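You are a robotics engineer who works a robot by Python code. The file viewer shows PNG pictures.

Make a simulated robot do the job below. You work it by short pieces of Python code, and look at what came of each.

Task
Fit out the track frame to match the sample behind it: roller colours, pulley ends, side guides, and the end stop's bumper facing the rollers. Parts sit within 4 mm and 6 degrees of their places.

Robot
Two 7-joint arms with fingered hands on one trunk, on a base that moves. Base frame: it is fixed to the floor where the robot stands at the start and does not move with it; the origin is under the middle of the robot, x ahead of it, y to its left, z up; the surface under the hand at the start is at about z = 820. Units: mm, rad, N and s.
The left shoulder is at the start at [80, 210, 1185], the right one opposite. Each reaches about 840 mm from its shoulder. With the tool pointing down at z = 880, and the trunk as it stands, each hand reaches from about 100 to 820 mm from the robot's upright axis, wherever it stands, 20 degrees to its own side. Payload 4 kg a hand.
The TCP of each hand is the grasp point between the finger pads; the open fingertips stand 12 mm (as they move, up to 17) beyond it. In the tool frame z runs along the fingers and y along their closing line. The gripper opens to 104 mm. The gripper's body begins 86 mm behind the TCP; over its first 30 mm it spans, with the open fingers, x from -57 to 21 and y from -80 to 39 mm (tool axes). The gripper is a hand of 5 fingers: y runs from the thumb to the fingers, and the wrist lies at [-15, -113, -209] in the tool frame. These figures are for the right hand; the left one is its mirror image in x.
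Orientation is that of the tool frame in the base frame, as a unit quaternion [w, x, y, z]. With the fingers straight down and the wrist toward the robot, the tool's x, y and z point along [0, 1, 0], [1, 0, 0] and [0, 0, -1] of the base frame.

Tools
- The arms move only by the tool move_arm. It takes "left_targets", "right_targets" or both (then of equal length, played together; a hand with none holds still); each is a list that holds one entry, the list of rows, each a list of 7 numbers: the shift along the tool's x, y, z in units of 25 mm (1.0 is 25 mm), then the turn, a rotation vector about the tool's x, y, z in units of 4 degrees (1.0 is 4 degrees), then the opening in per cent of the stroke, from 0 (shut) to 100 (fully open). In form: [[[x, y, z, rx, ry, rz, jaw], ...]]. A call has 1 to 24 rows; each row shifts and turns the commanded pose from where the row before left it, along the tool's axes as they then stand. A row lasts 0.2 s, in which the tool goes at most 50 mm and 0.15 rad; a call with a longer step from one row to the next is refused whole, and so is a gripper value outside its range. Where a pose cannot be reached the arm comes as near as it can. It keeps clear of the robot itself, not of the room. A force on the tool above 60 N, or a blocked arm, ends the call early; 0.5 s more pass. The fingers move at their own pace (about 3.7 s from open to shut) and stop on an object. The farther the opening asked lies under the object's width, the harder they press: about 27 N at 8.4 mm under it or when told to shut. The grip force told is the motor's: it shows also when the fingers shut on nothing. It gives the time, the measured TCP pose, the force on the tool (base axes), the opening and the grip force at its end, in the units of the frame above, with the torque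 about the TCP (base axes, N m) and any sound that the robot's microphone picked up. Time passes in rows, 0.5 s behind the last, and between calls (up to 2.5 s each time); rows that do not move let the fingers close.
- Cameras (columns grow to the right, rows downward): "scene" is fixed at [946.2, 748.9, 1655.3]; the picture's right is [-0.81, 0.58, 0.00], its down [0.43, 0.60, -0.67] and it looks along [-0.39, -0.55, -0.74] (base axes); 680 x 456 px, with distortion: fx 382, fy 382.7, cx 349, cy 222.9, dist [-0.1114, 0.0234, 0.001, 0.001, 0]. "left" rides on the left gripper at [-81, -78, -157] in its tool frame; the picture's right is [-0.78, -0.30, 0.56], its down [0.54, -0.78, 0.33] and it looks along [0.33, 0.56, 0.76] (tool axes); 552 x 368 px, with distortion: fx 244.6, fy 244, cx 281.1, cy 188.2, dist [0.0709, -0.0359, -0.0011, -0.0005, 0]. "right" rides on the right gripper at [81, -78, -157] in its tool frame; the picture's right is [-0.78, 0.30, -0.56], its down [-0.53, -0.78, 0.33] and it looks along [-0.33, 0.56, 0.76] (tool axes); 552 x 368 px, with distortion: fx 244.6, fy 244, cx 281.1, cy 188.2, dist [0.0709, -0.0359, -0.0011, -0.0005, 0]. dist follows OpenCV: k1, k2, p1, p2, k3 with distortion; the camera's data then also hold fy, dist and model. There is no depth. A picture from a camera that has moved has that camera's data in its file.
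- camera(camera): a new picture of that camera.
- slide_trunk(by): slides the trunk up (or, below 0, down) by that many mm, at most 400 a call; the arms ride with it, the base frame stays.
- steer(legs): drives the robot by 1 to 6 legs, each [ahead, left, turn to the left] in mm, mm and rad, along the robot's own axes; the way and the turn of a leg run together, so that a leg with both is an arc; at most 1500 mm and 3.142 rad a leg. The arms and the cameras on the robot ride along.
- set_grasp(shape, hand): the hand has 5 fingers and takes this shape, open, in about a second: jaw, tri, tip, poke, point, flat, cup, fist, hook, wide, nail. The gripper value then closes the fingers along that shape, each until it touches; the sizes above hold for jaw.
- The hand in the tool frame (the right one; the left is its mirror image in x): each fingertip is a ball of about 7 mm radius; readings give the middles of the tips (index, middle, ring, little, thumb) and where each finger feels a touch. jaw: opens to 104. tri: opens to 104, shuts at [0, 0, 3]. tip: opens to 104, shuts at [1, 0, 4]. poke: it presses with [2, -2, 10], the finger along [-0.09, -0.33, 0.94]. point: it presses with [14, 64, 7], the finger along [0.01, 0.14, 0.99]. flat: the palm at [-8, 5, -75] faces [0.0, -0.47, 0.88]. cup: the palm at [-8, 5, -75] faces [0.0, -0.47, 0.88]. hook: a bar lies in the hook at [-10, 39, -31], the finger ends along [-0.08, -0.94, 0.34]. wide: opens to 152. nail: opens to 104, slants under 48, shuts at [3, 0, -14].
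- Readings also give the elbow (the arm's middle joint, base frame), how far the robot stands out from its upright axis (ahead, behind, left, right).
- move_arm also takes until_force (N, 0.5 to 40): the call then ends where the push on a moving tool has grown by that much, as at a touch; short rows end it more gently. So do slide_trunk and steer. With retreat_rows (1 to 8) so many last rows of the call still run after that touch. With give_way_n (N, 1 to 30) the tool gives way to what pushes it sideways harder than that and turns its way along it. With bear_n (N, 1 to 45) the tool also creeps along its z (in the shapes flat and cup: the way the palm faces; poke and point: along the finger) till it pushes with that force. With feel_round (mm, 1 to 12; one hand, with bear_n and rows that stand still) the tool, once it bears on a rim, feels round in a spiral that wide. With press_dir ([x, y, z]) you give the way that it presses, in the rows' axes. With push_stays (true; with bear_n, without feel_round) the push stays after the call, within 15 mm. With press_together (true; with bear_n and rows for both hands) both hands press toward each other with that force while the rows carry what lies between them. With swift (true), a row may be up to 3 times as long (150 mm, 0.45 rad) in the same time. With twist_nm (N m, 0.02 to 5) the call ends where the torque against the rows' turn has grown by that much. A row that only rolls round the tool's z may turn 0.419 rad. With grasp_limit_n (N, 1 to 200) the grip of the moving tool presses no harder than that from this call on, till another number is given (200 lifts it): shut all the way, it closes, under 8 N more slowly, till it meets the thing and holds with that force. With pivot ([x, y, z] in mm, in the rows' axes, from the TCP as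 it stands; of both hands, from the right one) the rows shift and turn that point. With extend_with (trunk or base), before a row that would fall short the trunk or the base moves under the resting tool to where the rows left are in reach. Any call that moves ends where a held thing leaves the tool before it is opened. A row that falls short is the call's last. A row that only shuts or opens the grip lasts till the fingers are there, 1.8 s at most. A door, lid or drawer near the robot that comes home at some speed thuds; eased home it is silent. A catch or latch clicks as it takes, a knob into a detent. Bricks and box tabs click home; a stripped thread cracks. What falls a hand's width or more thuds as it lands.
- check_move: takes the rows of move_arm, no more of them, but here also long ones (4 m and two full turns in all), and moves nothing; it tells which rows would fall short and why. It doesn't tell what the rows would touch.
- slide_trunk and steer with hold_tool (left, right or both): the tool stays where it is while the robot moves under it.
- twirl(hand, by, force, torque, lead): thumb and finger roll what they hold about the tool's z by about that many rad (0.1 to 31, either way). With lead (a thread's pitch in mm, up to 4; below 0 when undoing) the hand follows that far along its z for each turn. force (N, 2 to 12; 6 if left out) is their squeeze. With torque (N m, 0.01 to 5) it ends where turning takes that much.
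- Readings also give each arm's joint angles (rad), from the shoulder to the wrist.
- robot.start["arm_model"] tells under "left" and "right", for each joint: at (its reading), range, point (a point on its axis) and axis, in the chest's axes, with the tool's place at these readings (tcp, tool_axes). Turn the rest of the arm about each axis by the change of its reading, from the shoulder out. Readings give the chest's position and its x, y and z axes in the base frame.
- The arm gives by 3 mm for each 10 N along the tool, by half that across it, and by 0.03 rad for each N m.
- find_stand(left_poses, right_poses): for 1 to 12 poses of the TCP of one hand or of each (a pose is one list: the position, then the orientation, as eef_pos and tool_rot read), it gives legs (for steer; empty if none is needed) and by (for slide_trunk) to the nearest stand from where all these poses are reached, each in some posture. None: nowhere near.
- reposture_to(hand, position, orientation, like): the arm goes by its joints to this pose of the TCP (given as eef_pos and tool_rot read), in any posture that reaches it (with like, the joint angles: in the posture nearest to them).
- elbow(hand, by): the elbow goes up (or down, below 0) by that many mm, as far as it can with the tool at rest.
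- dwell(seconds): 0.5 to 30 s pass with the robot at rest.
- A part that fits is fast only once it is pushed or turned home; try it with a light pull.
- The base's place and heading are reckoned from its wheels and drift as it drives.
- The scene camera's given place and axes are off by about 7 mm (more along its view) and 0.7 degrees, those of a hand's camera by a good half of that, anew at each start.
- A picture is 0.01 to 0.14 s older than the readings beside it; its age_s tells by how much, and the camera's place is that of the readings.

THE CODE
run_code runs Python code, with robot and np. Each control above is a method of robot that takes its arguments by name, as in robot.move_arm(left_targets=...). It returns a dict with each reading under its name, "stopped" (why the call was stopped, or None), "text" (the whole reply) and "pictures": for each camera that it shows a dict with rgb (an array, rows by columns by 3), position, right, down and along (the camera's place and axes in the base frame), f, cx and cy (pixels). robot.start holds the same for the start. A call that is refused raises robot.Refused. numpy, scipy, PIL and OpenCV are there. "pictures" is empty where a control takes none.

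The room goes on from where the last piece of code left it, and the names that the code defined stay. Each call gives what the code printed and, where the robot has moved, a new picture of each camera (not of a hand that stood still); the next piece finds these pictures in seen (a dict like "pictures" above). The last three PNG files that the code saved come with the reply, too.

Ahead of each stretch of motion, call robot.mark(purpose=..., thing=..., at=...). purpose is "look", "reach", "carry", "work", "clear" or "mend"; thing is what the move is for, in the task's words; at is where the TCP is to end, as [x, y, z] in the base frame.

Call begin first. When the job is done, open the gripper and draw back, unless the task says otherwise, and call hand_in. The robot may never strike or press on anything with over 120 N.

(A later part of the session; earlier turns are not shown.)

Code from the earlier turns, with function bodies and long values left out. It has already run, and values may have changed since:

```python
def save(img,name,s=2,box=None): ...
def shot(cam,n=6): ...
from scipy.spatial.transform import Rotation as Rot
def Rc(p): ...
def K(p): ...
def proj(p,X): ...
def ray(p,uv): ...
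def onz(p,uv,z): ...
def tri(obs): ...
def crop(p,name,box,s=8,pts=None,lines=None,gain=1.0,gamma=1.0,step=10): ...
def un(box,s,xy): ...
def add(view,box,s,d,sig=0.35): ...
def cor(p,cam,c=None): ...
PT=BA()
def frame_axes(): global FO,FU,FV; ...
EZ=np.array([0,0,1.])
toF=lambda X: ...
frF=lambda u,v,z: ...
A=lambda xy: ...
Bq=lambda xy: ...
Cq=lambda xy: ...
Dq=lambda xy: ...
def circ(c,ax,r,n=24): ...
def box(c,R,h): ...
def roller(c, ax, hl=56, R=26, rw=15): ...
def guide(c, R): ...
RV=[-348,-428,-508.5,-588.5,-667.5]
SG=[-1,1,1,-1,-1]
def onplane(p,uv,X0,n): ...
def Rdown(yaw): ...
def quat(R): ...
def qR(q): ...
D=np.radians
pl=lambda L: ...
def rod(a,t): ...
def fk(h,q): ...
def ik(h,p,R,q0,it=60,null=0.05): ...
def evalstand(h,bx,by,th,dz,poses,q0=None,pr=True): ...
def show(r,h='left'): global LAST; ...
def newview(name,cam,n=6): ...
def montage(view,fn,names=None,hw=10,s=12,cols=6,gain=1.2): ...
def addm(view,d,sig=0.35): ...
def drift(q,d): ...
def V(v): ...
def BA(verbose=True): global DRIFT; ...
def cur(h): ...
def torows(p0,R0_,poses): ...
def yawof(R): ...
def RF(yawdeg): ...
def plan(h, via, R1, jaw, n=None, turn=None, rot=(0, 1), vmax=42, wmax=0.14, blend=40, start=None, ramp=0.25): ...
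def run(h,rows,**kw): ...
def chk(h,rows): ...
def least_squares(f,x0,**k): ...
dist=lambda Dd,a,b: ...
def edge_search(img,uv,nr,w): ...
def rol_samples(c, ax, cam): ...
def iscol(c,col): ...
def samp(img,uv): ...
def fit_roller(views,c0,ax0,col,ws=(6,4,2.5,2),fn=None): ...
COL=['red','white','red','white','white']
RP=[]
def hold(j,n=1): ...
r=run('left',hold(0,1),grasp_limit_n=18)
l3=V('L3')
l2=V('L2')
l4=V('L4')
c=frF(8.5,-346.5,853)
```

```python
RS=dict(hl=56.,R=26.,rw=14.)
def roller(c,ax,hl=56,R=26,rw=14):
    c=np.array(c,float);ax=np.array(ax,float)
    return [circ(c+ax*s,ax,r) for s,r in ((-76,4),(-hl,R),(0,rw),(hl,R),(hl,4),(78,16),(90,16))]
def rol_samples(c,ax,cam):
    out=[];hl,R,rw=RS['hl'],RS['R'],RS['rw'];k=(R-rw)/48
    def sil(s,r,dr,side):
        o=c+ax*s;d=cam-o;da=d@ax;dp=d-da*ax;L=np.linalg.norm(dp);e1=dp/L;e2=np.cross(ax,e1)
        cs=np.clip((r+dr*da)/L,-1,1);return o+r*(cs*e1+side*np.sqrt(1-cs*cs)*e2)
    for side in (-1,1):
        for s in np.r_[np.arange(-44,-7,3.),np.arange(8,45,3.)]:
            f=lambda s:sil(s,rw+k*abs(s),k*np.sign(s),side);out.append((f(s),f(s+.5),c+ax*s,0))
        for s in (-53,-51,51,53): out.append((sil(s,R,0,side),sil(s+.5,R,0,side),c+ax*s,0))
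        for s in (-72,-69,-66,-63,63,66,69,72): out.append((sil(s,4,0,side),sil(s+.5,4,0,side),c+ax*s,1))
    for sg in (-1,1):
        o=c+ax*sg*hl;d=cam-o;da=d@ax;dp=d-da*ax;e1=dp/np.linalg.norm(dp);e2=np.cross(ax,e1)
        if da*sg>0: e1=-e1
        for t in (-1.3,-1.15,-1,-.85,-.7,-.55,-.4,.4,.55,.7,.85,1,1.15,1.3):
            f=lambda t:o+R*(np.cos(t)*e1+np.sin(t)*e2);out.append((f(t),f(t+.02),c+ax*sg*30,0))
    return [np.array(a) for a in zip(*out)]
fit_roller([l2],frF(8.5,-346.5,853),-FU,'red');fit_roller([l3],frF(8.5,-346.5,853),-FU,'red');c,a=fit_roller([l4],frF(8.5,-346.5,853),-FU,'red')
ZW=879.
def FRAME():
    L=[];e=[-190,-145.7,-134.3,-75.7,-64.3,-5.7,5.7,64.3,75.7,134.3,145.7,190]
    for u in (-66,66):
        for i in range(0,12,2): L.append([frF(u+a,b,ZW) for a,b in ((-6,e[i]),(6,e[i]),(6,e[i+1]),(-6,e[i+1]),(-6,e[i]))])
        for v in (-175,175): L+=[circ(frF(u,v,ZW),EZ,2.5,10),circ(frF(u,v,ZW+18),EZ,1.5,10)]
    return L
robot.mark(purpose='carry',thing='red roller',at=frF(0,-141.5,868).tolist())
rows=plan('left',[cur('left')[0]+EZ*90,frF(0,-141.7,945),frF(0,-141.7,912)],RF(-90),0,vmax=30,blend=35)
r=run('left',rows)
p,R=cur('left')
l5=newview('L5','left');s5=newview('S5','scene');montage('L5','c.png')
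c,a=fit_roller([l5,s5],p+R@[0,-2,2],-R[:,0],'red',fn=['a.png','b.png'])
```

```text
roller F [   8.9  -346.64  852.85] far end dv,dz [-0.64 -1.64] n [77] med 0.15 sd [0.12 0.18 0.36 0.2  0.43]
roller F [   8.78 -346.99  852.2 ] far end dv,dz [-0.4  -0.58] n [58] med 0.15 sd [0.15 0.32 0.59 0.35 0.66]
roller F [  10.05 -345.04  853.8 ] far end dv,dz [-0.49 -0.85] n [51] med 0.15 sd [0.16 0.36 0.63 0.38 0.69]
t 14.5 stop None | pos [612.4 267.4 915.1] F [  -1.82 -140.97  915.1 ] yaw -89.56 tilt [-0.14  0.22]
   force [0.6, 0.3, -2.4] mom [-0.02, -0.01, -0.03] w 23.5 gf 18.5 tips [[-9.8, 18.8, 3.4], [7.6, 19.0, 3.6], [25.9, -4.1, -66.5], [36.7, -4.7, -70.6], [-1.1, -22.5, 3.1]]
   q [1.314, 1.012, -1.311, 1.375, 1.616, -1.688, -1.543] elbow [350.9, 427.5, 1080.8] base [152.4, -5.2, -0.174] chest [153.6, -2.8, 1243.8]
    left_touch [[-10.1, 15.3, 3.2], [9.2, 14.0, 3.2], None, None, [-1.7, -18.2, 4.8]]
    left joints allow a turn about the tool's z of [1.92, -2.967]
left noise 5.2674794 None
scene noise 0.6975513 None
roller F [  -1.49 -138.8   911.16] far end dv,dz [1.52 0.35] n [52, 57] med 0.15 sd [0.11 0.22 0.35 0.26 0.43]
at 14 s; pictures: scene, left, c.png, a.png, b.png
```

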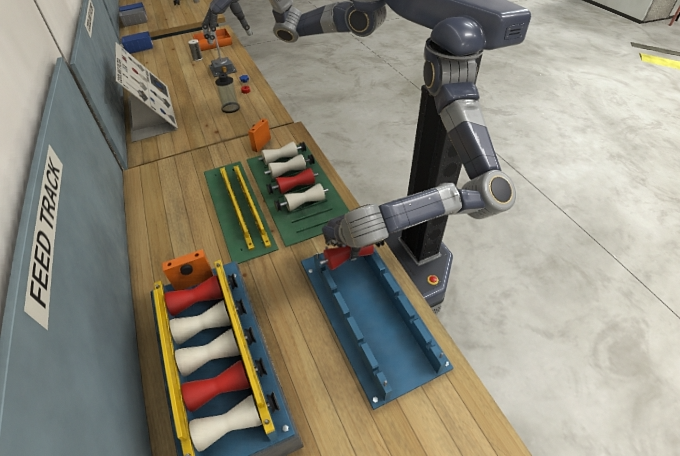

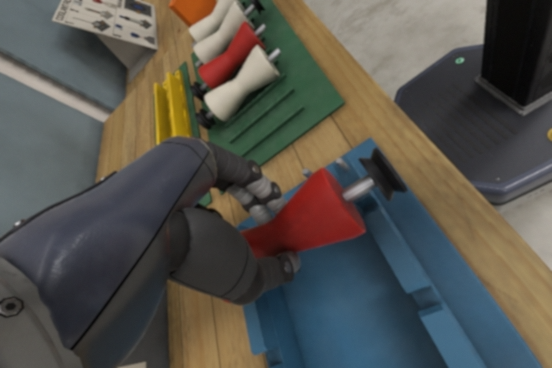

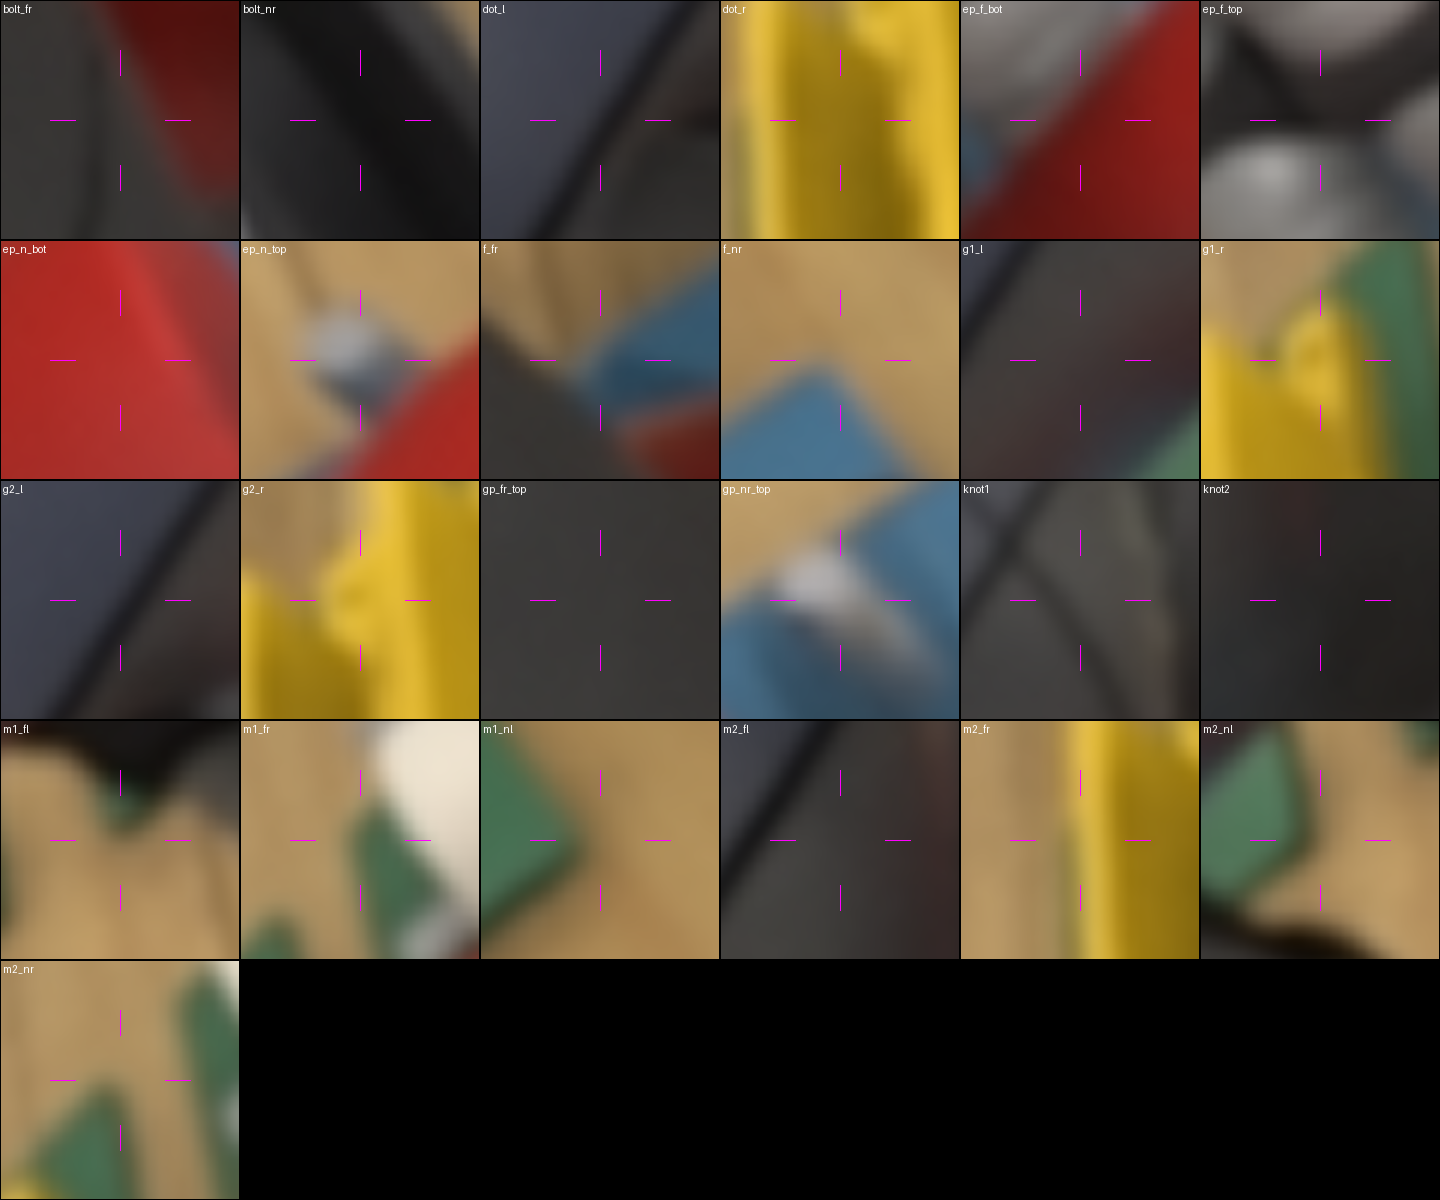

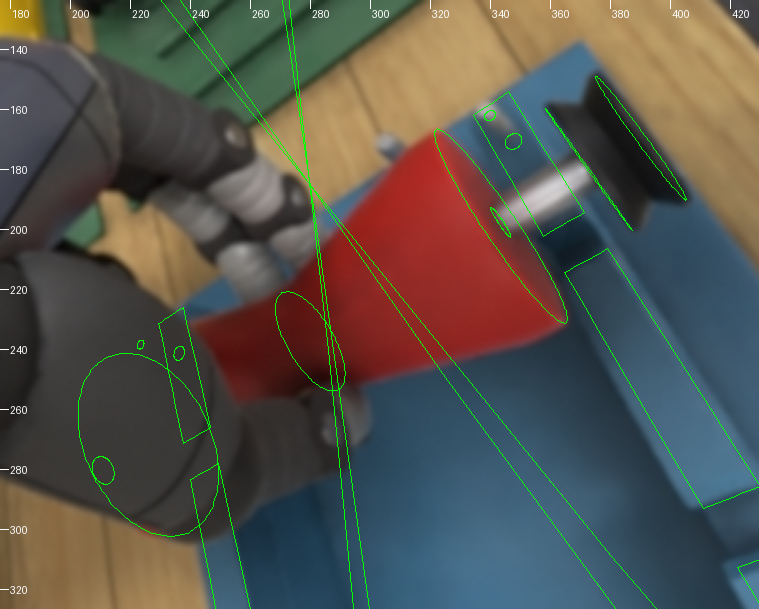

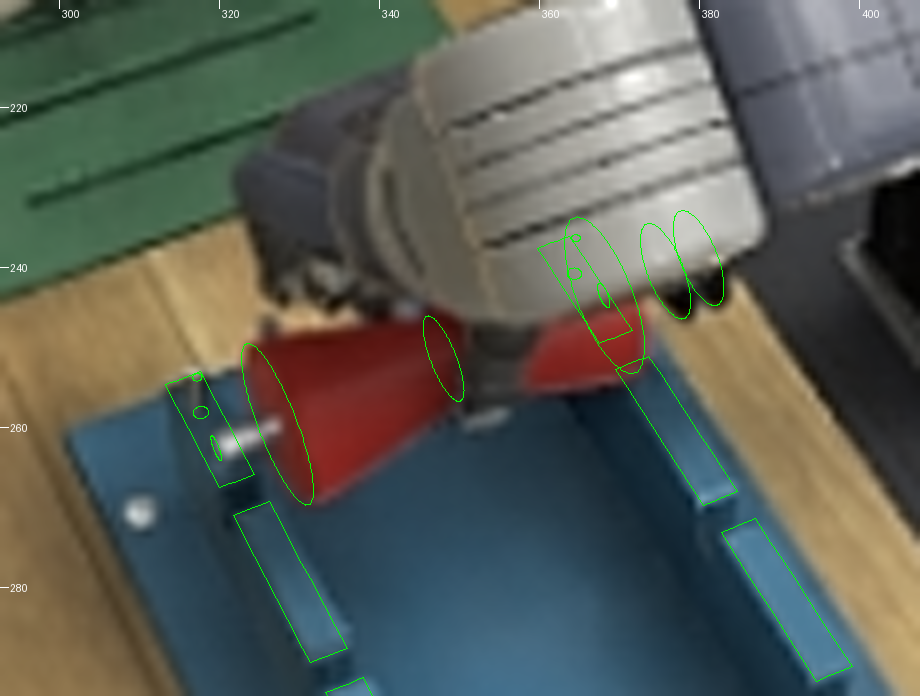

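```python
_crop=crop
def crop(p,name,box,s=8,pts=None,lines=None,**k):
    if lines is not None:
        def okl(L):
            c=(np.array(L)-p['position'])@Rc(p).T;return (c[:,2]>10).all() and (np.hypot(c[:,0],c[:,1])/c[:,2]<1.6).all()
        lines=[L for L in lines if okl(L)]
    _crop(p,name,box,s,pts,lines,**k)
crop(l5,'a.png',(290,130,480,368),6,gain=1.5,gamma=.85)
crop(l5,'b.png',(235,290,315,368),10,gain=1.5,gamma=.85)
```

```text
at 14 s; pictures: a.png, b.png
```

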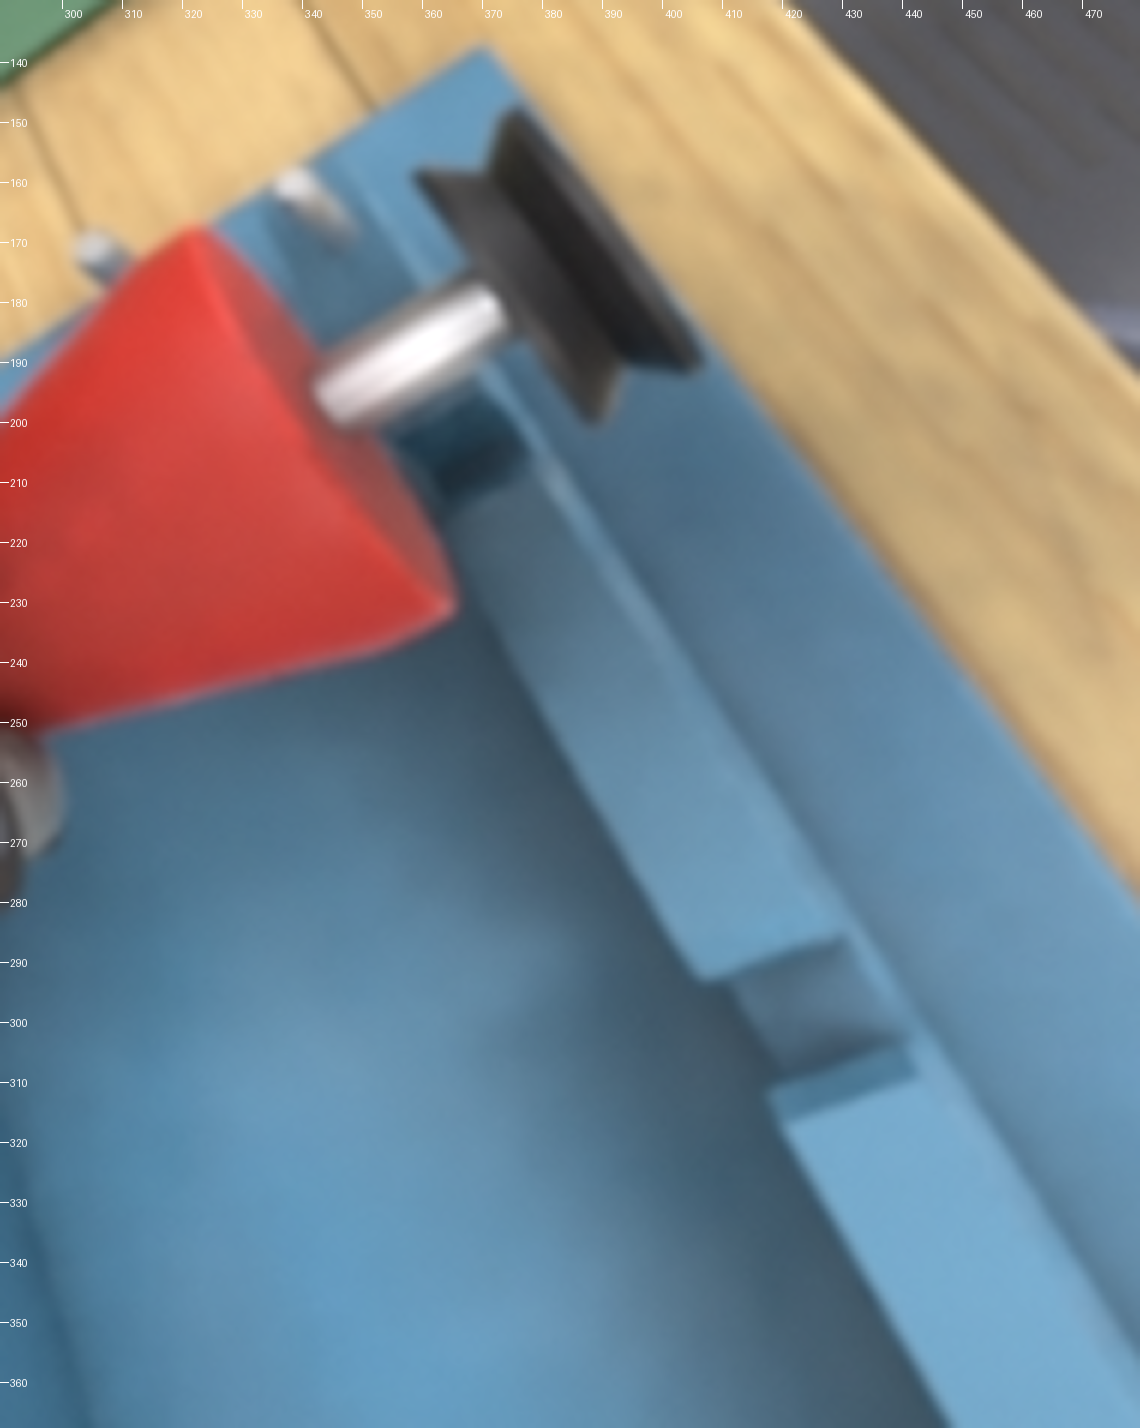

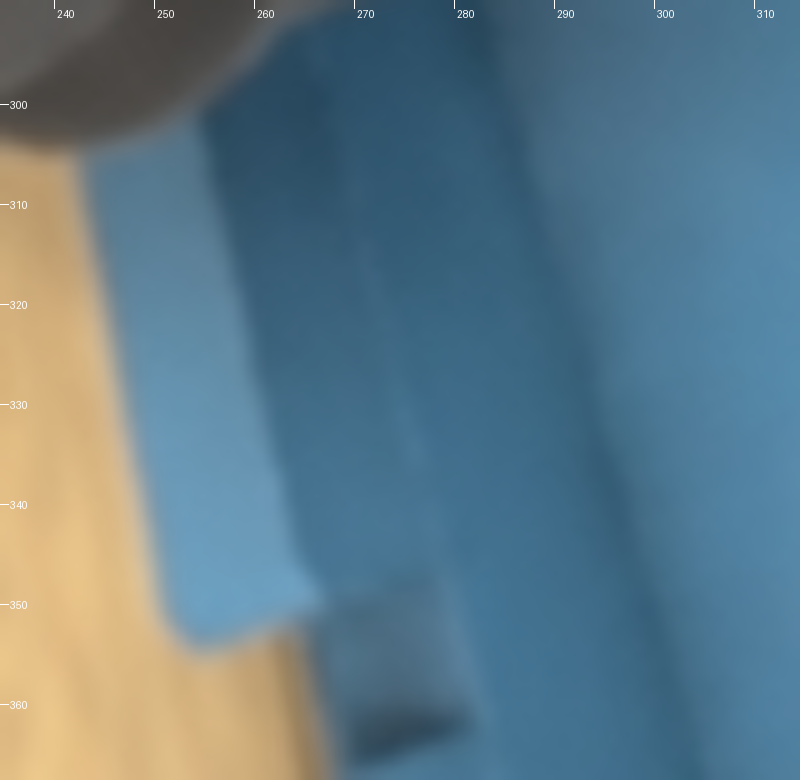

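```python
addm('L5',dict(ep_n_top=(341,346),f_nr=(826,358),gp_nr_top=(813,581),m1_nl=(588,850),m1_fl=(122,845),m2_nl=(1316,853),m2_nr=(111,1080)),0.4)
BA()
l5=V('L5');s5=V('S5')
for z in (877,879):
    print(z,[toF(onz(l5,un((290,130),6,xy),z))[:2].round(1).tolist() for xy in ((785,1123),(918,1077),(700,983),(845,935),(765,1092),(905,1043),(952,1427),(500,665))],[toF(onz(l5,un((235,290),10,xy),z))[:2].round(1).tolist() for xy in ((160,600),(300,555),(80,170),(205,130))])
c,a=fit_roller([l5,s5],c,a,'red',ws=(3,2));fit_roller([l5],c,a,'red',ws=(3,2))
for k in PT:
    if k[:2] in('gp','ep','f_'):print(k,toF(PT[k]))
print(toF(cur('left')[0]))
```

```text
cost 44.5 183 drift [-1.88 -1.13] -0.08644857806399436 sd [1.05 0.91 1.16]
scene [-6.33 -0.64  6.83] [-0.04 -0.02 -0.16]
left [4.45 0.91 5.45] [-0.17  0.2   0.15]
right [ 2.38 -0.07 -3.72] [ 0.22 -0.03 -0.  ]
L0 [-0.11 -0.01  0.12] [ 0.01 -0.01 -0.  ]
R0 [ 0.17  0.06 -0.4 ] [ 0.03 -0.04 -0.03]
L1 [-0.12 -0.59  0.19] [ 0.07 -0.06 -0.02]
R1 [-0.03 -0.07  0.29] [0.   0.04 0.03]
L2 [ 0.14  0.11 -0.55] [-0.04  0.04  0.07]
L3 [ 0.41 -0.17  0.66] [-0.01  0.03 -0.08]
L5 [ 0.25 -0.1  -0.21] [0.02 0.04 0.05]
FO [638.83 405.09   0.  ] ang -10.12267540837458 {'mat': np.float64(824.6), 'tab': np.float64(822.1), 'g': np.float64(836.4), 'es': np.float64(904.7), 'f': np.float64(828.0), 'bolt': np.float64(832.6), 'ept': np.float64(870.5), 'epb': np.float64(829.6), 'gpt': np.float64(898.6), 'ses': np.float64(1004.2), 'dot': np.float64(828.7)}
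  big L0 bolt_fr [-0.23  0.87]
877 [[-57.8, -61.8], [-71.1, -61.7], [-57.5, -75.6], [-72.6, -74.9], [-57.7, -64.7], [-71.8, -64.6], [-57.2, -36.1], [-55.8, -114.0]] [[75.9, -80.9], [61.0, -79.8], [75.6, -114.3], [61.0, -112.4]]
879 [[-58.1, -61.8], [-71.2, -61.7], [-57.8, -75.5], [-72.7, -74.8], [-57.9, -64.7], [-71.9, -64.6], [-57.5, -36.4], [-56.2, -113.4]] [[74.2, -80.7], [59.4, -79.6], [73.9, -113.8], [59.5, -111.9]]
roller F [  -1.98 -138.08  911.47] far end dv,dz [1.05 0.54] n [53, 59] med 0.16 sd [0.1  0.19 0.31 0.25 0.41]
roller F [  -1.63 -138.4   910.17] far end dv,dz [ 0.82 -0.94] n [52] med 0.14 sd [0.14 0.31 0.59 0.34 0.67]
ep_f_bot [  29.79 -206.2   829.62]
ep_f_top [  30.35 -204.64  870.51]
ep_n_bot [ -30.77 -205.74  829.58]
ep_n_top [ -30.17 -204.96  870.54]
f_fl [100.34 195.82 828.04]
f_fr [  99.48 -224.73  827.95]
f_nl [-99.68 194.92 827.98]
f_nr [ -99.9  -224.8   827.93]
gp_fl_top [ 66.4  174.9  898.51]
gp_fr_top [  66.41 -174.91  898.55]
gp_nl_top [-66.4  175.05 898.57]
gp_nr_top [ -66.41 -175.04  898.69]
[  -1.82 -140.19  915.1 ]
at 14 s; pictures: none, as the robot has not moved
```

```python
def aim(h,c,a,ct,at,pitch=False):
    p,R=cur(h);a=np.array(a,float);at=np.array(at,float)
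    if not pitch: a=a*[1,1,0]
    a/=np.linalg.norm(a);at=at*np.sign(a@at);w=np.cross(a,at);Q=Rot.from_rotvec(w).as_matrix()
    return ct+Q@(p-c),Q@R
def lower(h,pt,Rt,zs,jaw=0,**kw):
    p,R=cur(h);poses=[(np.array([pt[0],pt[1],z]),Rt,jaw) for z in zs]
    return run(h,torows(p,R,poses),**kw)
pt,Rt=aim('left',c,a,frF(0.7,-139.9,866),FU)
print(toF(pt))
r=lower('left',pt,Rt,[913,909,904,899,894,889,885,881,877,874,871,868,865],until_force=5)
```

```text
[   0.83 -142.02  869.63]
t 17.7 stop stopped in row 13 (left hand): the force on the tool changed by as much as was asked; the commanded pose now lies on the row's line, as far along as the tool got | pos [613.4 264.6 868.3] F [  -0.35 -142.77  868.3 ] yaw -90.55 tilt [0.23 0.02]
   force [-0.8, -2.2, -0.4] mom [0.01, -0.01, -0.05] w 23.9 gf 18.2 tips [[-9.8, 18.8, 3.4], [7.6, 19.0, 3.6], [25.9, -4.1, -66.5], [36.7, -4.7, -70.6], [-1.0, -22.2, 3.4]]
   q [1.302, 0.935, -1.346, 1.295, 1.546, -1.637, -1.649] elbow [347.9, 414.9, 1063.0] base [152.4, -5.2, -0.174] chest [153.2, -3.3, 1243.8]
    left_touch [[-9.8, 15.4, 3.5], [8.9, 15.1, 2.9], None, None, [-1.2, -16.5, 2.3]]
    left joints allow a turn about the tool's z of [1.745, -2.443]
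    stopped in row 13 (left hand) the force on the tool changed by as much as was asked; the commanded pose now lies on the row's line, as far along as the tool got
at 18 s; pictures: scene, left
```

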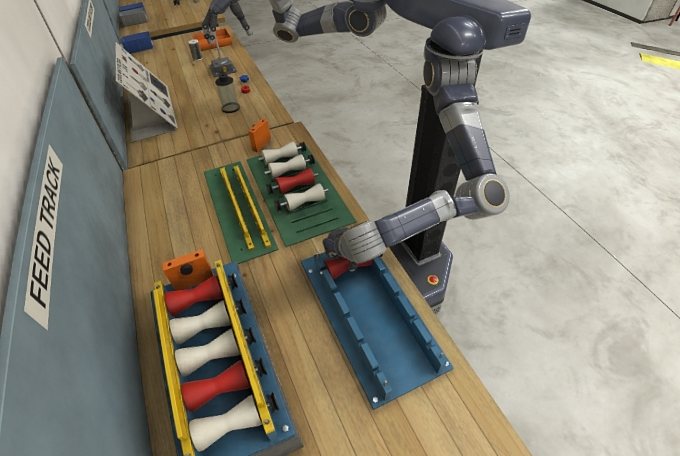

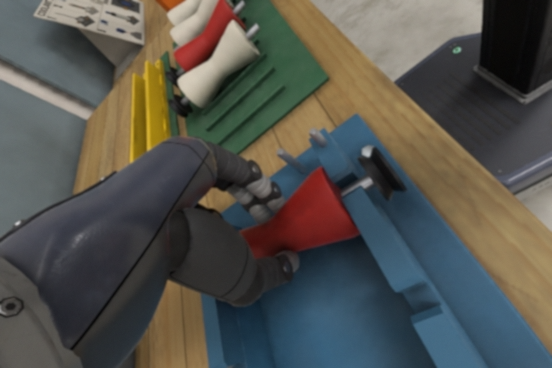

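```python
p,R=cur('left')
l6=newview('L6','left');s6=newview('S6','scene')
c,a=fit_roller([l6,s6],p+R@[0,-2,3],-R[:,0],'red')
crop(l6,'a.png',(260,100,380,200),11,gain=1.4)
robot.mark(purpose='clear',thing='red roller',at=(p+EZ*60).tolist())
r=run('left',hold(46))
robot.mark(purpose='reach',thing='white roller',at=frF(8.5,-665.5,855).tolist())
RP=[None]+[fit_roller([V('L2'),V('S0'),V('L1'),V('R0')],frF(8.5,v+2,853),FU*sg,col,ws=(3,2)) for v,sg,col in list(zip(RV,SG,COL))[1:]]
g=RP[4][0].copy();g[2]=855.5;g-=FV*1.0
p,R=cur('left')
rows=plan('left',[[p[0],p[1],945],[g[0],g[1],945],g],RF(-90),48,vmax=40,blend=30);chk('left',rows)
```

```text
left noise 2.8266022 None
scene noise 0.6978027 None
roller F [  -0.17 -140.94  864.62] far end dv,dz [-0.71 -1.82] n [43, 34] med 0.11 sd [0.19 0.3  0.53 0.44 0.81]
t 19.2 stop None | pos [614.  265.3 868.2] F [   0.12 -141.98  868.2 ] yaw -90.55 tilt [0.23 0.02]
   force [-0.5, 0.8, 0.2] mom [0.02, 0.02, 0.05] w 47.8 gf 0.0 tips [[-9.2, 31.0, 3.9], [8.8, 30.8, 3.6], [24.7, -7.0, -56.0], [36.7, -8.1, -62.6], [0.3, -32.2, 2.7]]
   q [1.302, 0.935, -1.346, 1.293, 1.546, -1.635, -1.651] elbow [347.9, 414.9, 1063.0] base [152.4, -5.1, -0.174] chest [153.3, -2.9, 1243.8]
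    left_mean force [-0.46, -0.61, 0.38]
    right_mean force [0.13, -0.18, 0.17]
    left joints allow a turn about the tool's z of [1.745, -2.443]
roller F [   8.88 -424.63  852.79] far end dv,dz [-0.23  0.09] n [81, 81, 102, 55] med 0.22 sd [0.08 0.05 0.1  0.08 0.18]
roller F [   8.95 -506.27  852.59] far end dv,dz [-0.13  0.  ] n [70, 71, 100, 95] med 0.22 sd [0.07 0.05 0.09 0.08 0.16]
roller F [   9.03 -586.2   852.71] far end dv,dz [0.02 0.19] n [57, 71, 39, 99] med 0.18 sd [0.08 0.06 0.1  0.09 0.16]
roller F [   8.84 -664.45  852.55] far end dv,dz [0.01 0.18] n [60, 60, 5, 100] med 0.11 sd [0.09 0.07 0.1  0.1  0.17]
19 every row is in reach
left fingertips at the last pose, as now bent (base frame): [[515.0, -281.0, 849.0], [533.0, -284.0, 849.0], [556.0, -250.0, 910.0], [568.0, -251.0, 916.0], [536.0, -219.0, 851.0]]
at 19 s; pictures: scene, left, a.png
```

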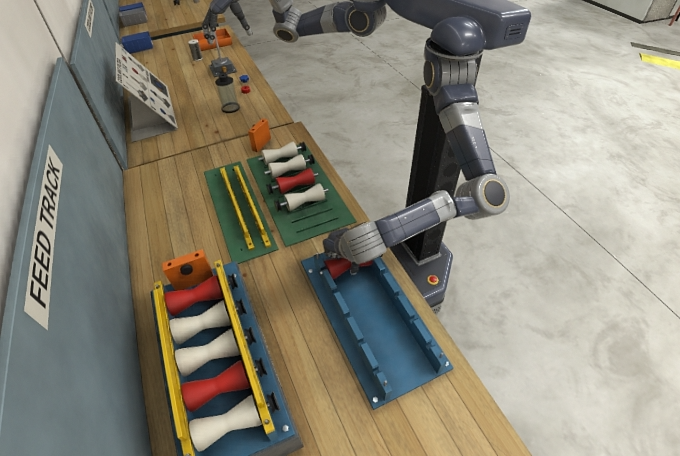

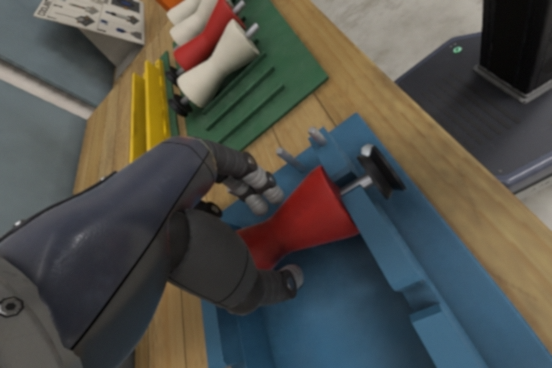

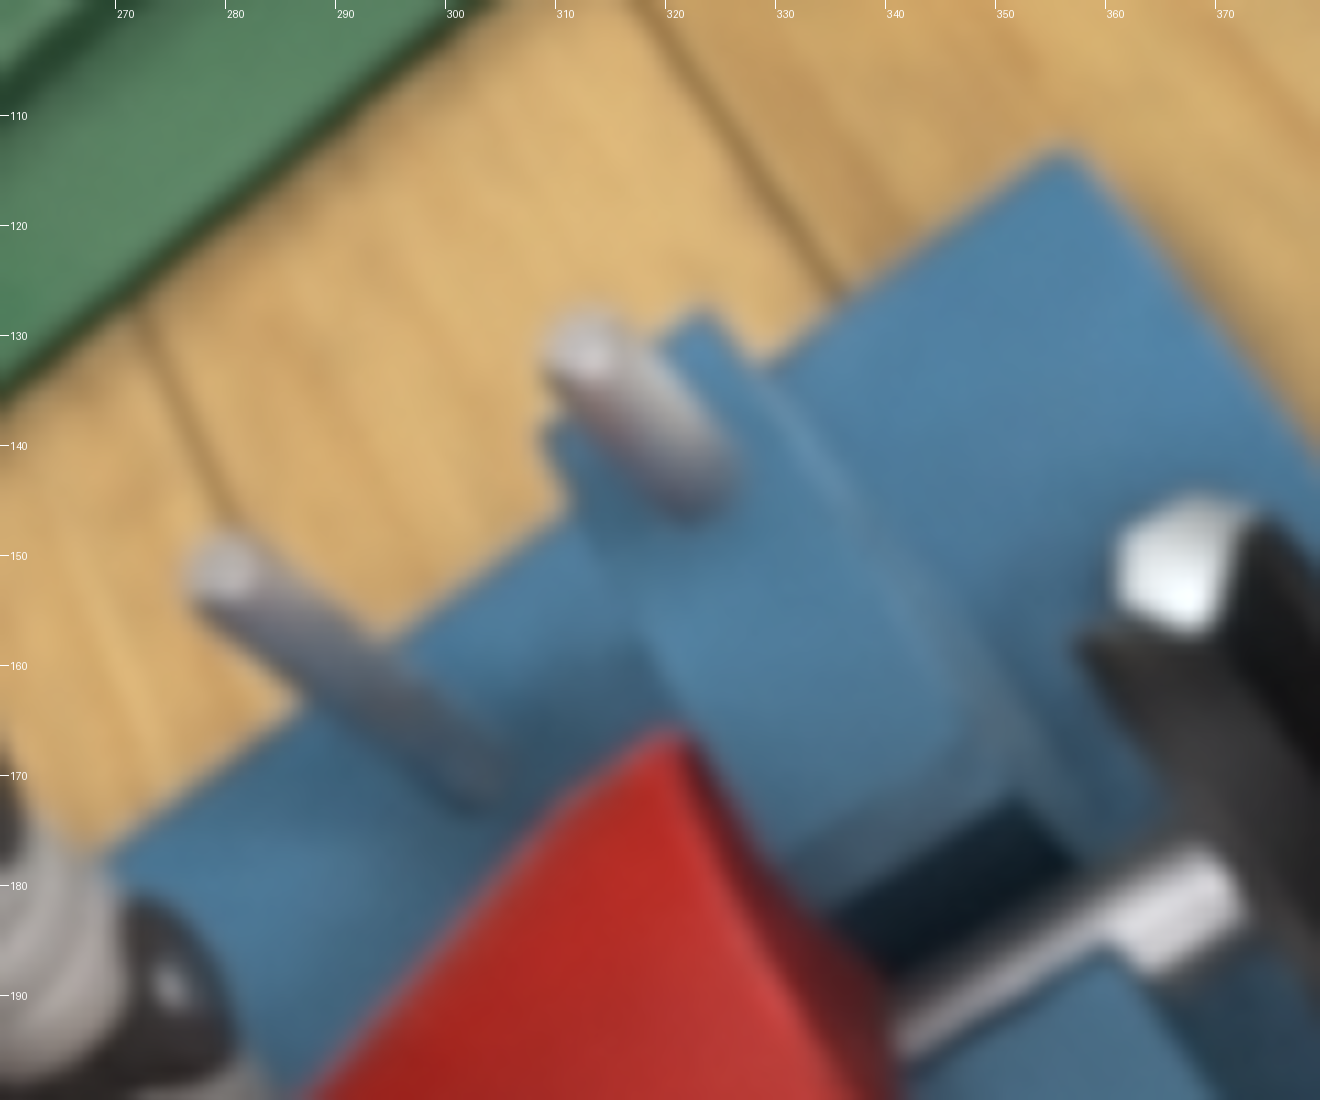

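```python
import re,ast
def plan2(h,via,R1,jaw,**k):
    # corrects for the small gap between the commanded and the measured pose, using check_move
    rows=plan(h,via,R1,jaw,**k)
    p0,Ra=cur(h);P=[];p,R=p0,Ra
    for w in rows:
        p=p+R@np.array(w[:3])*25;R=R@Rot.from_rotvec(D(np.array(w[3:6])*4)).as_matrix();P.append((p,R,jaw))
    rr=rows if len(rows)<=24 else torows(p0,Ra,P[::-1][::2][::-1])
    t=robot.check_move(**{h+'_targets':[rr]})['text'];print(len(rows),t.split('\n')[0][:400])
    assert 'every row is in reach' in t, t
    T=np.array(ast.literal_eval(re.search(r'\(base frame\): (\[\[.*\]\])',t).group(1)))
    e=(T-(p+np.array(LAST[h+'_fingertips'])@R.T)).mean(0);print('cmd offset',e)
    d=np.array([np.linalg.norm(np.array(v)[:2]-p0[:2]) for v in via]);via=[np.array(v,float)-e*min(1,a/max(d[-1],1)) for v,a in zip(via,d)]
    return plan(h,via,R1,jaw,**k)
add('L6',(260,100),11,dict(gp_nr_top=(583,345),ep_n_top=(220,566),f_nr=(1066,135),ep_n_bot=(484,785)),0.4)
rows=plan2('left',[[p[0],p[1],945],[g[0],g[1],945],g],RF(-90),48,vmax=40,blend=30)
r=run('left',rows)
l7=newview('L7','left');fit_roller([l7],*RP[4],'white',fn=['a.png'])
```

```text
19 every row is in reach
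cmd offset [-0.54 -0.43 -2.18]
t 24.3 stop None | pos [ 529.8 -250.8  857.5] F [   7.94 -664.84  857.5 ] yaw -90.32 tilt [-0.14  0.33]
   force [-0.3, 0.5, -0.2] mom [0.0, 0.01, -0.02] w 48.8 gf 0.3 tips [[-8.6, 32.4, 4.1], [8.6, 32.1, 4.3], [24.9, -7.4, -54.9], [36.7, -8.1, -62.6], [0.3, -32.2, 2.7]]
   q [-0.059, 0.949, -1.307, 1.164, 1.213, -0.96, -0.534] elbow [503.9, 155.7, 1065.7] base [152.4, -5.2, -0.174] chest [154.3, -5.1, 1245.0]
    left joints allow a turn about the tool's z of [1.047, -2.793]
left noise 4.558451 None
roller F [   9.09 -665.71  853.66] far end dv,dz [-0.66 -0.58] n [56] med 0.08 sd [0.14 0.31 0.55 0.35 0.67]
at 24 s; pictures: scene, left, a.png
```

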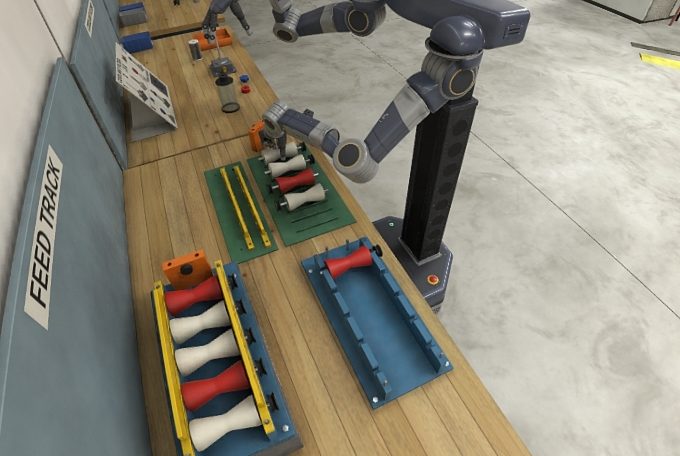

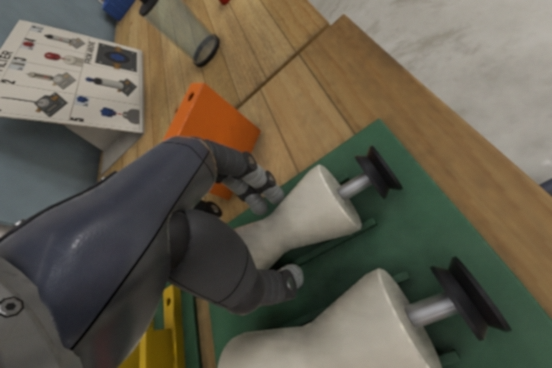

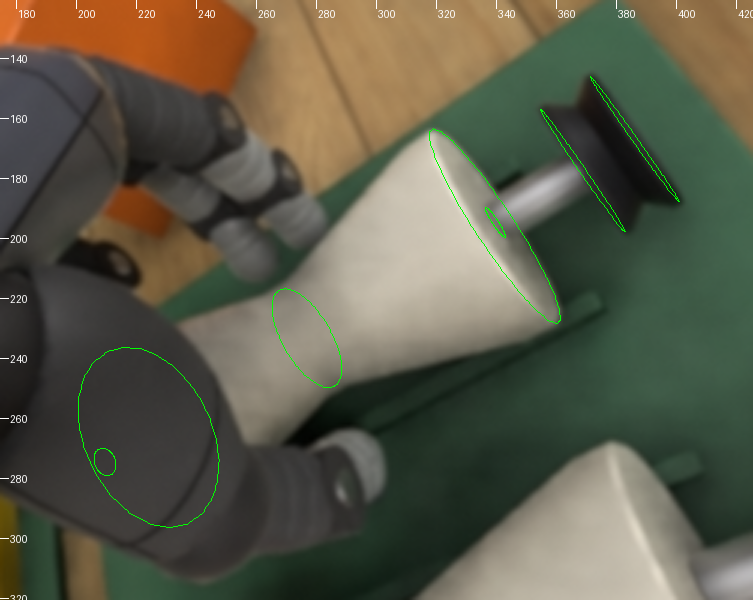

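```python
def touches(h='left'): return sum(t is not None for t in LAST.get(h+'_touch',[]))
def hover(col,nm,sgn):
    p,R=cur('left');l=newview('L'+nm,'left');s=newview('S'+nm,'scene',3)
    c,a=fit_roller([l,s],p+R@[0,-1.8,3.5],sgn*R[:,0],col,fn=['a.png','b.png'])
    c1,a1=fit_roller([l],c,a,col,ws=(3,2));fit_roller([s],c,a,col,ws=(2,2))
    print('in hand',R.T@(c-p));return c,a
r=run('left',[[0.02,0,0.06,0,0,0,30]]+hold(0))
assert touches()>=3
robot.mark(purpose='carry',thing='white roller',at=frF(0.7,-72,868).tolist())
rows=plan2('left',[cur('left')[0]+EZ*95,frF(0.7,-72,950),frF(0.7,-72,913)],RF(-90.3),0,vmax=38,blend=30)
r=run('left',rows)
c,a=hover('white','8',-1);montage('L8','c.png',names=['gp_nr_top','gp_fr_top','ep_n_top','ep_f_top','f_nr','f_fr','m1_nl','bolt_nr','m1_fl','m2_nl','g1_l','g2_l'])
```

```text
t 26.3 stop None | pos [ 530.2 -250.1  855.3] F [   8.21 -664.08  855.3 ] yaw -90.32 tilt [-0.14  0.33]
   force [0.1, -1.0, 0.8] mom [0.01, 0.0, 0.04] w 27.6 gf 17.9 tips [[-8.2, 22.0, 4.1], [7.9, 22.3, 3.8], [24.7, -7.1, -61.0], [35.3, -7.9, -67.2], [0.3, -19.3, 2.4]]
   q [-0.061, 0.948, -1.307, 1.157, 1.213, -0.956, -0.539] elbow [505.6, 155.3, 1065.3] base [152.4, -5.2, -0.174] chest [154.4, -5.4, 1245.0]
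    left_touch [[-9.6, 17.8, 2.5], [9.3, 17.2, 3.1], None, None, [0.3, -15.2, 2.8]]
    left joints allow a turn about the tool's z of [1.047, -2.793]
21 every row is in reach
cmd offset [-1.71  0.25 -3.18]
t 31.5 stop None | pos [625.3 334.2 913.7] F [ -0.86 -72.17 913.7 ] yaw -90.09 tilt [0.11 0.01]
   force [-0.3, -0.1, -2.7] mom [-0.02, 0.01, -0.04] w 25.1 gf 18.1 tips [[-8.5, 22.2, 3.5], [8.8, 22.7, 4.3], [25.1, -3.9, -65.6], [36.5, -5.1, -69.6], [0.3, -19.3, 2.4]]
   q [1.3, 1.068, -1.239, 1.143, 1.614, -1.778, -1.754] elbow [358.4, 432.4, 1095.8] base [152.4, -5.2, -0.174] chest [153.6, -2.8, 1245.1]
    left_touch [[-10.4, 18.2, 4.3], [9.8, 17.0, 2.9], None, None, [0.4, -15.0, 3.8]]
    left joints allow a turn about the tool's z of [1.571, -3.142]
left noise 3.4884377 None
scene noise 0.5674696 None
roller F [ -0.11 -71.83 911.17] far end dv,dz [-0.68 -0.91] n [42, 42] med 0.10 sd [0.09 0.2  0.37 0.26 0.45]
roller F [ -0.15 -71.83 911.33] far end dv,dz [-0.77 -0.82] n [43] med 0.08 sd [0.12 0.28 0.54 0.32 0.6 ]
roller F [ -0.45 -72.15 910.23] far end dv,dz [0.52 1.73] n [44] med 0.09 sd [1.1  1.62 2.94 1.15 1.76]
in hand [ 0.75 -0.34  2.53]
at 32 s; pictures: scene, left, a.png, b.png, c.png
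```

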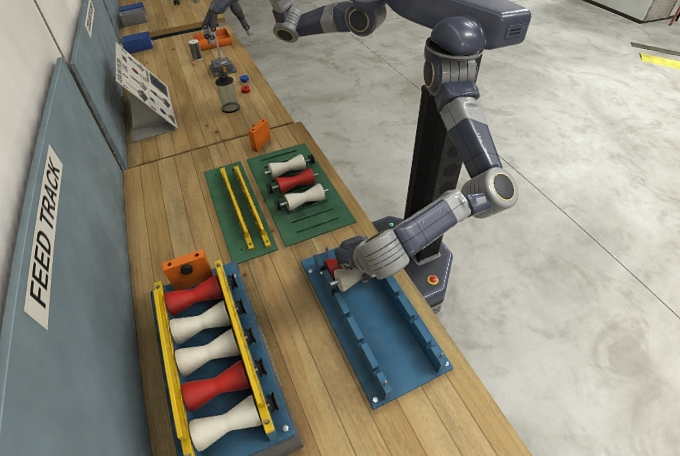

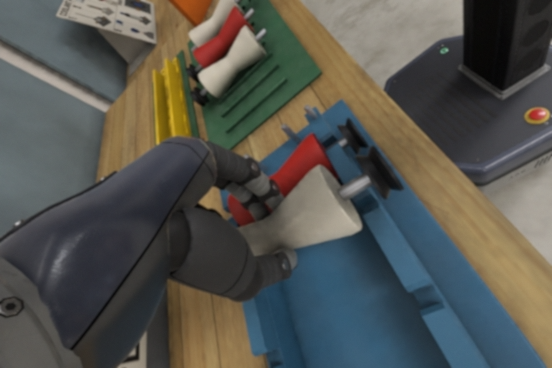

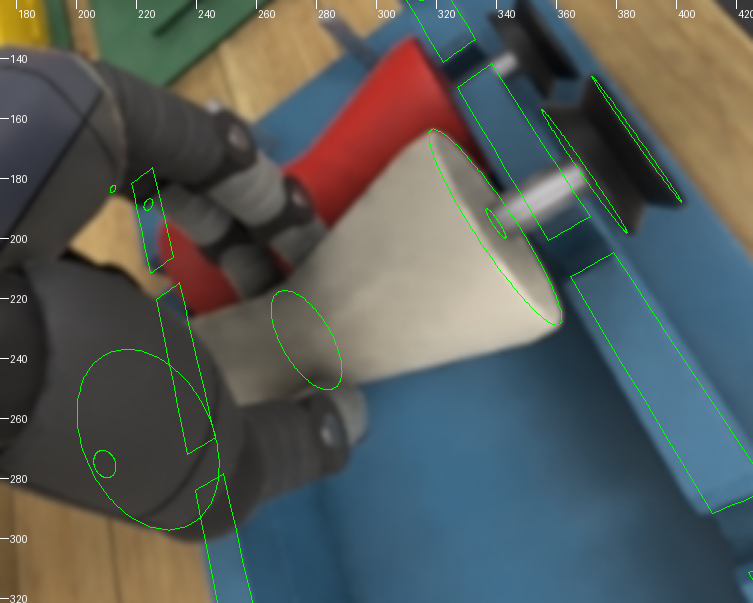

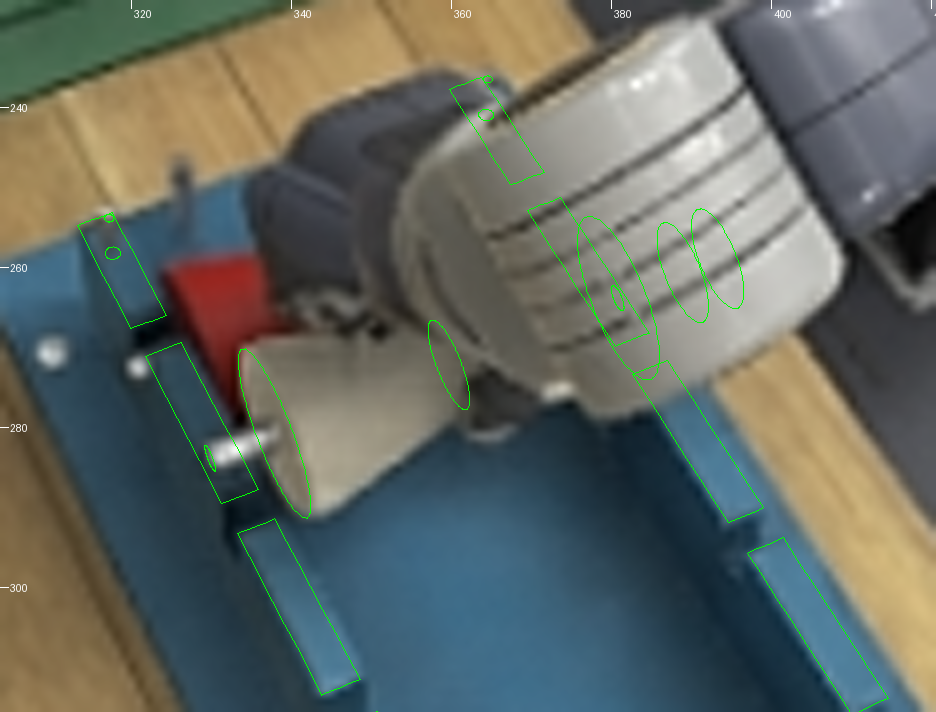

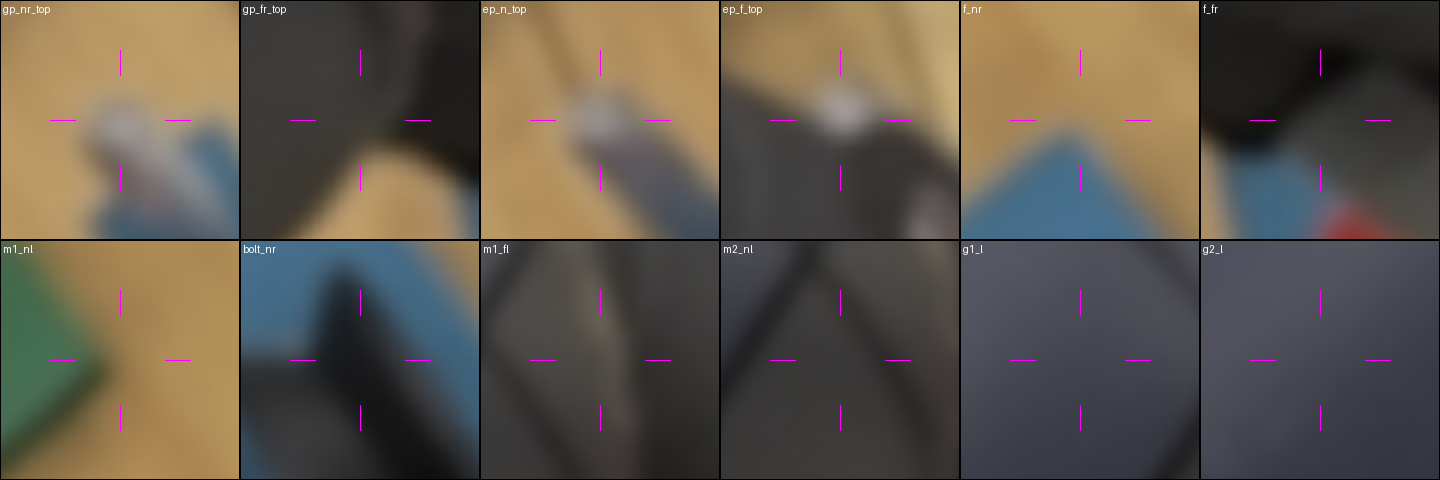

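```python
addm('L8',dict(gp_nr_top=(116,124),ep_n_top=(597,117),ep_f_top=(842,107),f_nr=(1070,123),m1_nl=(113,371)),0.4)
def seat(c,a,v,u=0.7):
    pt,Rt=aim('left',c,a,frF(u,v,864.6),FU);z0=cur('left')[0][2]
    zs=[z0-1.5]+list(np.arange(z0-6,pt[2]+7,-5))+[pt[2]+4,pt[2]+1,pt[2]-1.5,pt[2]-4]
    r=lower('left',pt,Rt,zs,until_force=5);dz=cur('left')[0][2]-pt[2];print('above seat',dz);return dz<2.5
def fetch(i,col,yaw=-90,turn=None,rot=(0,1),zc=945,**k):
    g=RP[i][0].copy();g[2]=855.5;g-=FV*0.8;p,R=cur('left')
    robot.mark(purpose='reach',thing=col+' roller',at=g.tolist())
    rows=plan2('left',[[p[0],p[1],zc],[g[0],g[1],zc],g],RF(yaw),48,vmax=40,blend=30,turn=turn,rot=rot,**k)
    return run('left',rows)
def letgo(thing,j=46):
    robot.mark(purpose='clear',thing=thing,at=(cur('left')[0]+EZ*60).tolist());return run('left',hold(j))
assert seat(c,a,-70.2)
letgo('white roller')
fetch(3,'white')
l9=newview('L9','left');fit_roller([l9],*RP[3],'white')
```

```text
t 33.1 stop stopped in row 6 (left hand): the force on the tool changed by as much as was asked; the commanded pose now lies on the row's line, as far along as the tool got | pos [626.7 335.6 900.6] F [  0.27 -70.54 900.6 ] yaw -89.86 tilt [0. 0.]
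   force [-3.3, -0.3, 0.4] mom [-0.01, -0.05, 0.0] w 26.1 gf 18.1 tips [[-8.5, 22.2, 3.5], [7.2, 22.2, 3.3], [25.1, -3.9, -65.6], [36.5, -5.1, -69.6], [0.1, -18.8, 2.5]]
   q [1.29, 1.047, -1.239, 1.115, 1.593, -1.761, -1.775] elbow [358.1, 431.6, 1091.0] base [152.3, -5.1, -0.174] chest [151.4, -2.5, 1245.5]
    left_touch [[-9.5, 17.4, 3.3], [8.6, 17.5, 2.8], None, None, [-1.3, -14.3, 3.6]]
    left joints allow a turn about the tool's z of [1.571, -3.316]
    stopped in row 6 (left hand) the force on the tool changed by as much as was asked; the commanded pose now lies on the row's line, as far along as the tool got
above seat 33.47064535539778
Traceback (most recent call last):
  File "code26", line 14, in <module>
    assert seat(c,a,-70.2)
           ~~~~^^^^^^^^^^^
AssertionError
at 33 s; pictures: scene, left
```

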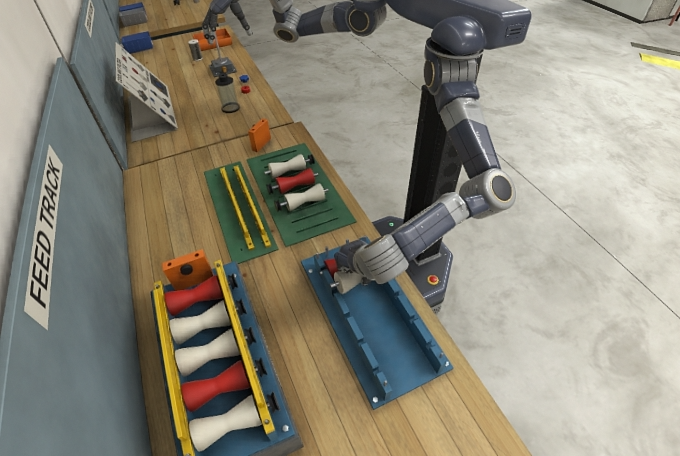

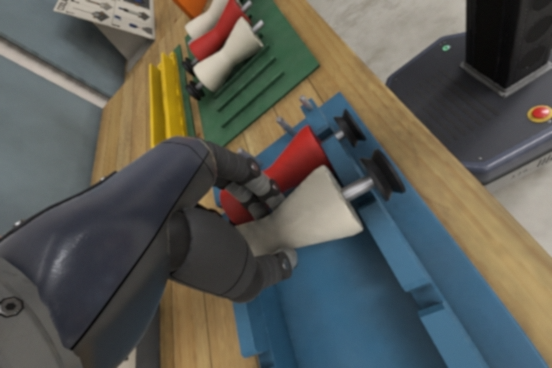

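```python
c,a=hover('white','9',-1)
crop(V('S9'),'c.png',(310,255,370,310),18,gain=1.4)
crop(V('L9'),'d.png',(200,120,450,368),5,gain=1.4)
```

```text
left noise 2.6332738 None
scene noise 0.5680514 None
roller F [ -0.04 -71.86 898.61] far end dv,dz [-0.47  3.71] n [43, 37] med 0.12 sd [0.12 0.21 0.37 0.24 0.45]
roller F [ -0.36 -71.61 899.49] far end dv,dz [-0.39  4.58] n [43] med 0.08 sd [0.18 0.32 0.58 0.34 0.62]
roller F [ -0.39 -72.83 896.7 ] far end dv,dz [0.75 6.04] n [37] med 0.07 sd [1.16 1.83 3.38 1.34 2.18]
in hand [-0.31  1.32  1.99]
at 33 s; pictures: b.png, c.png, d.png
```

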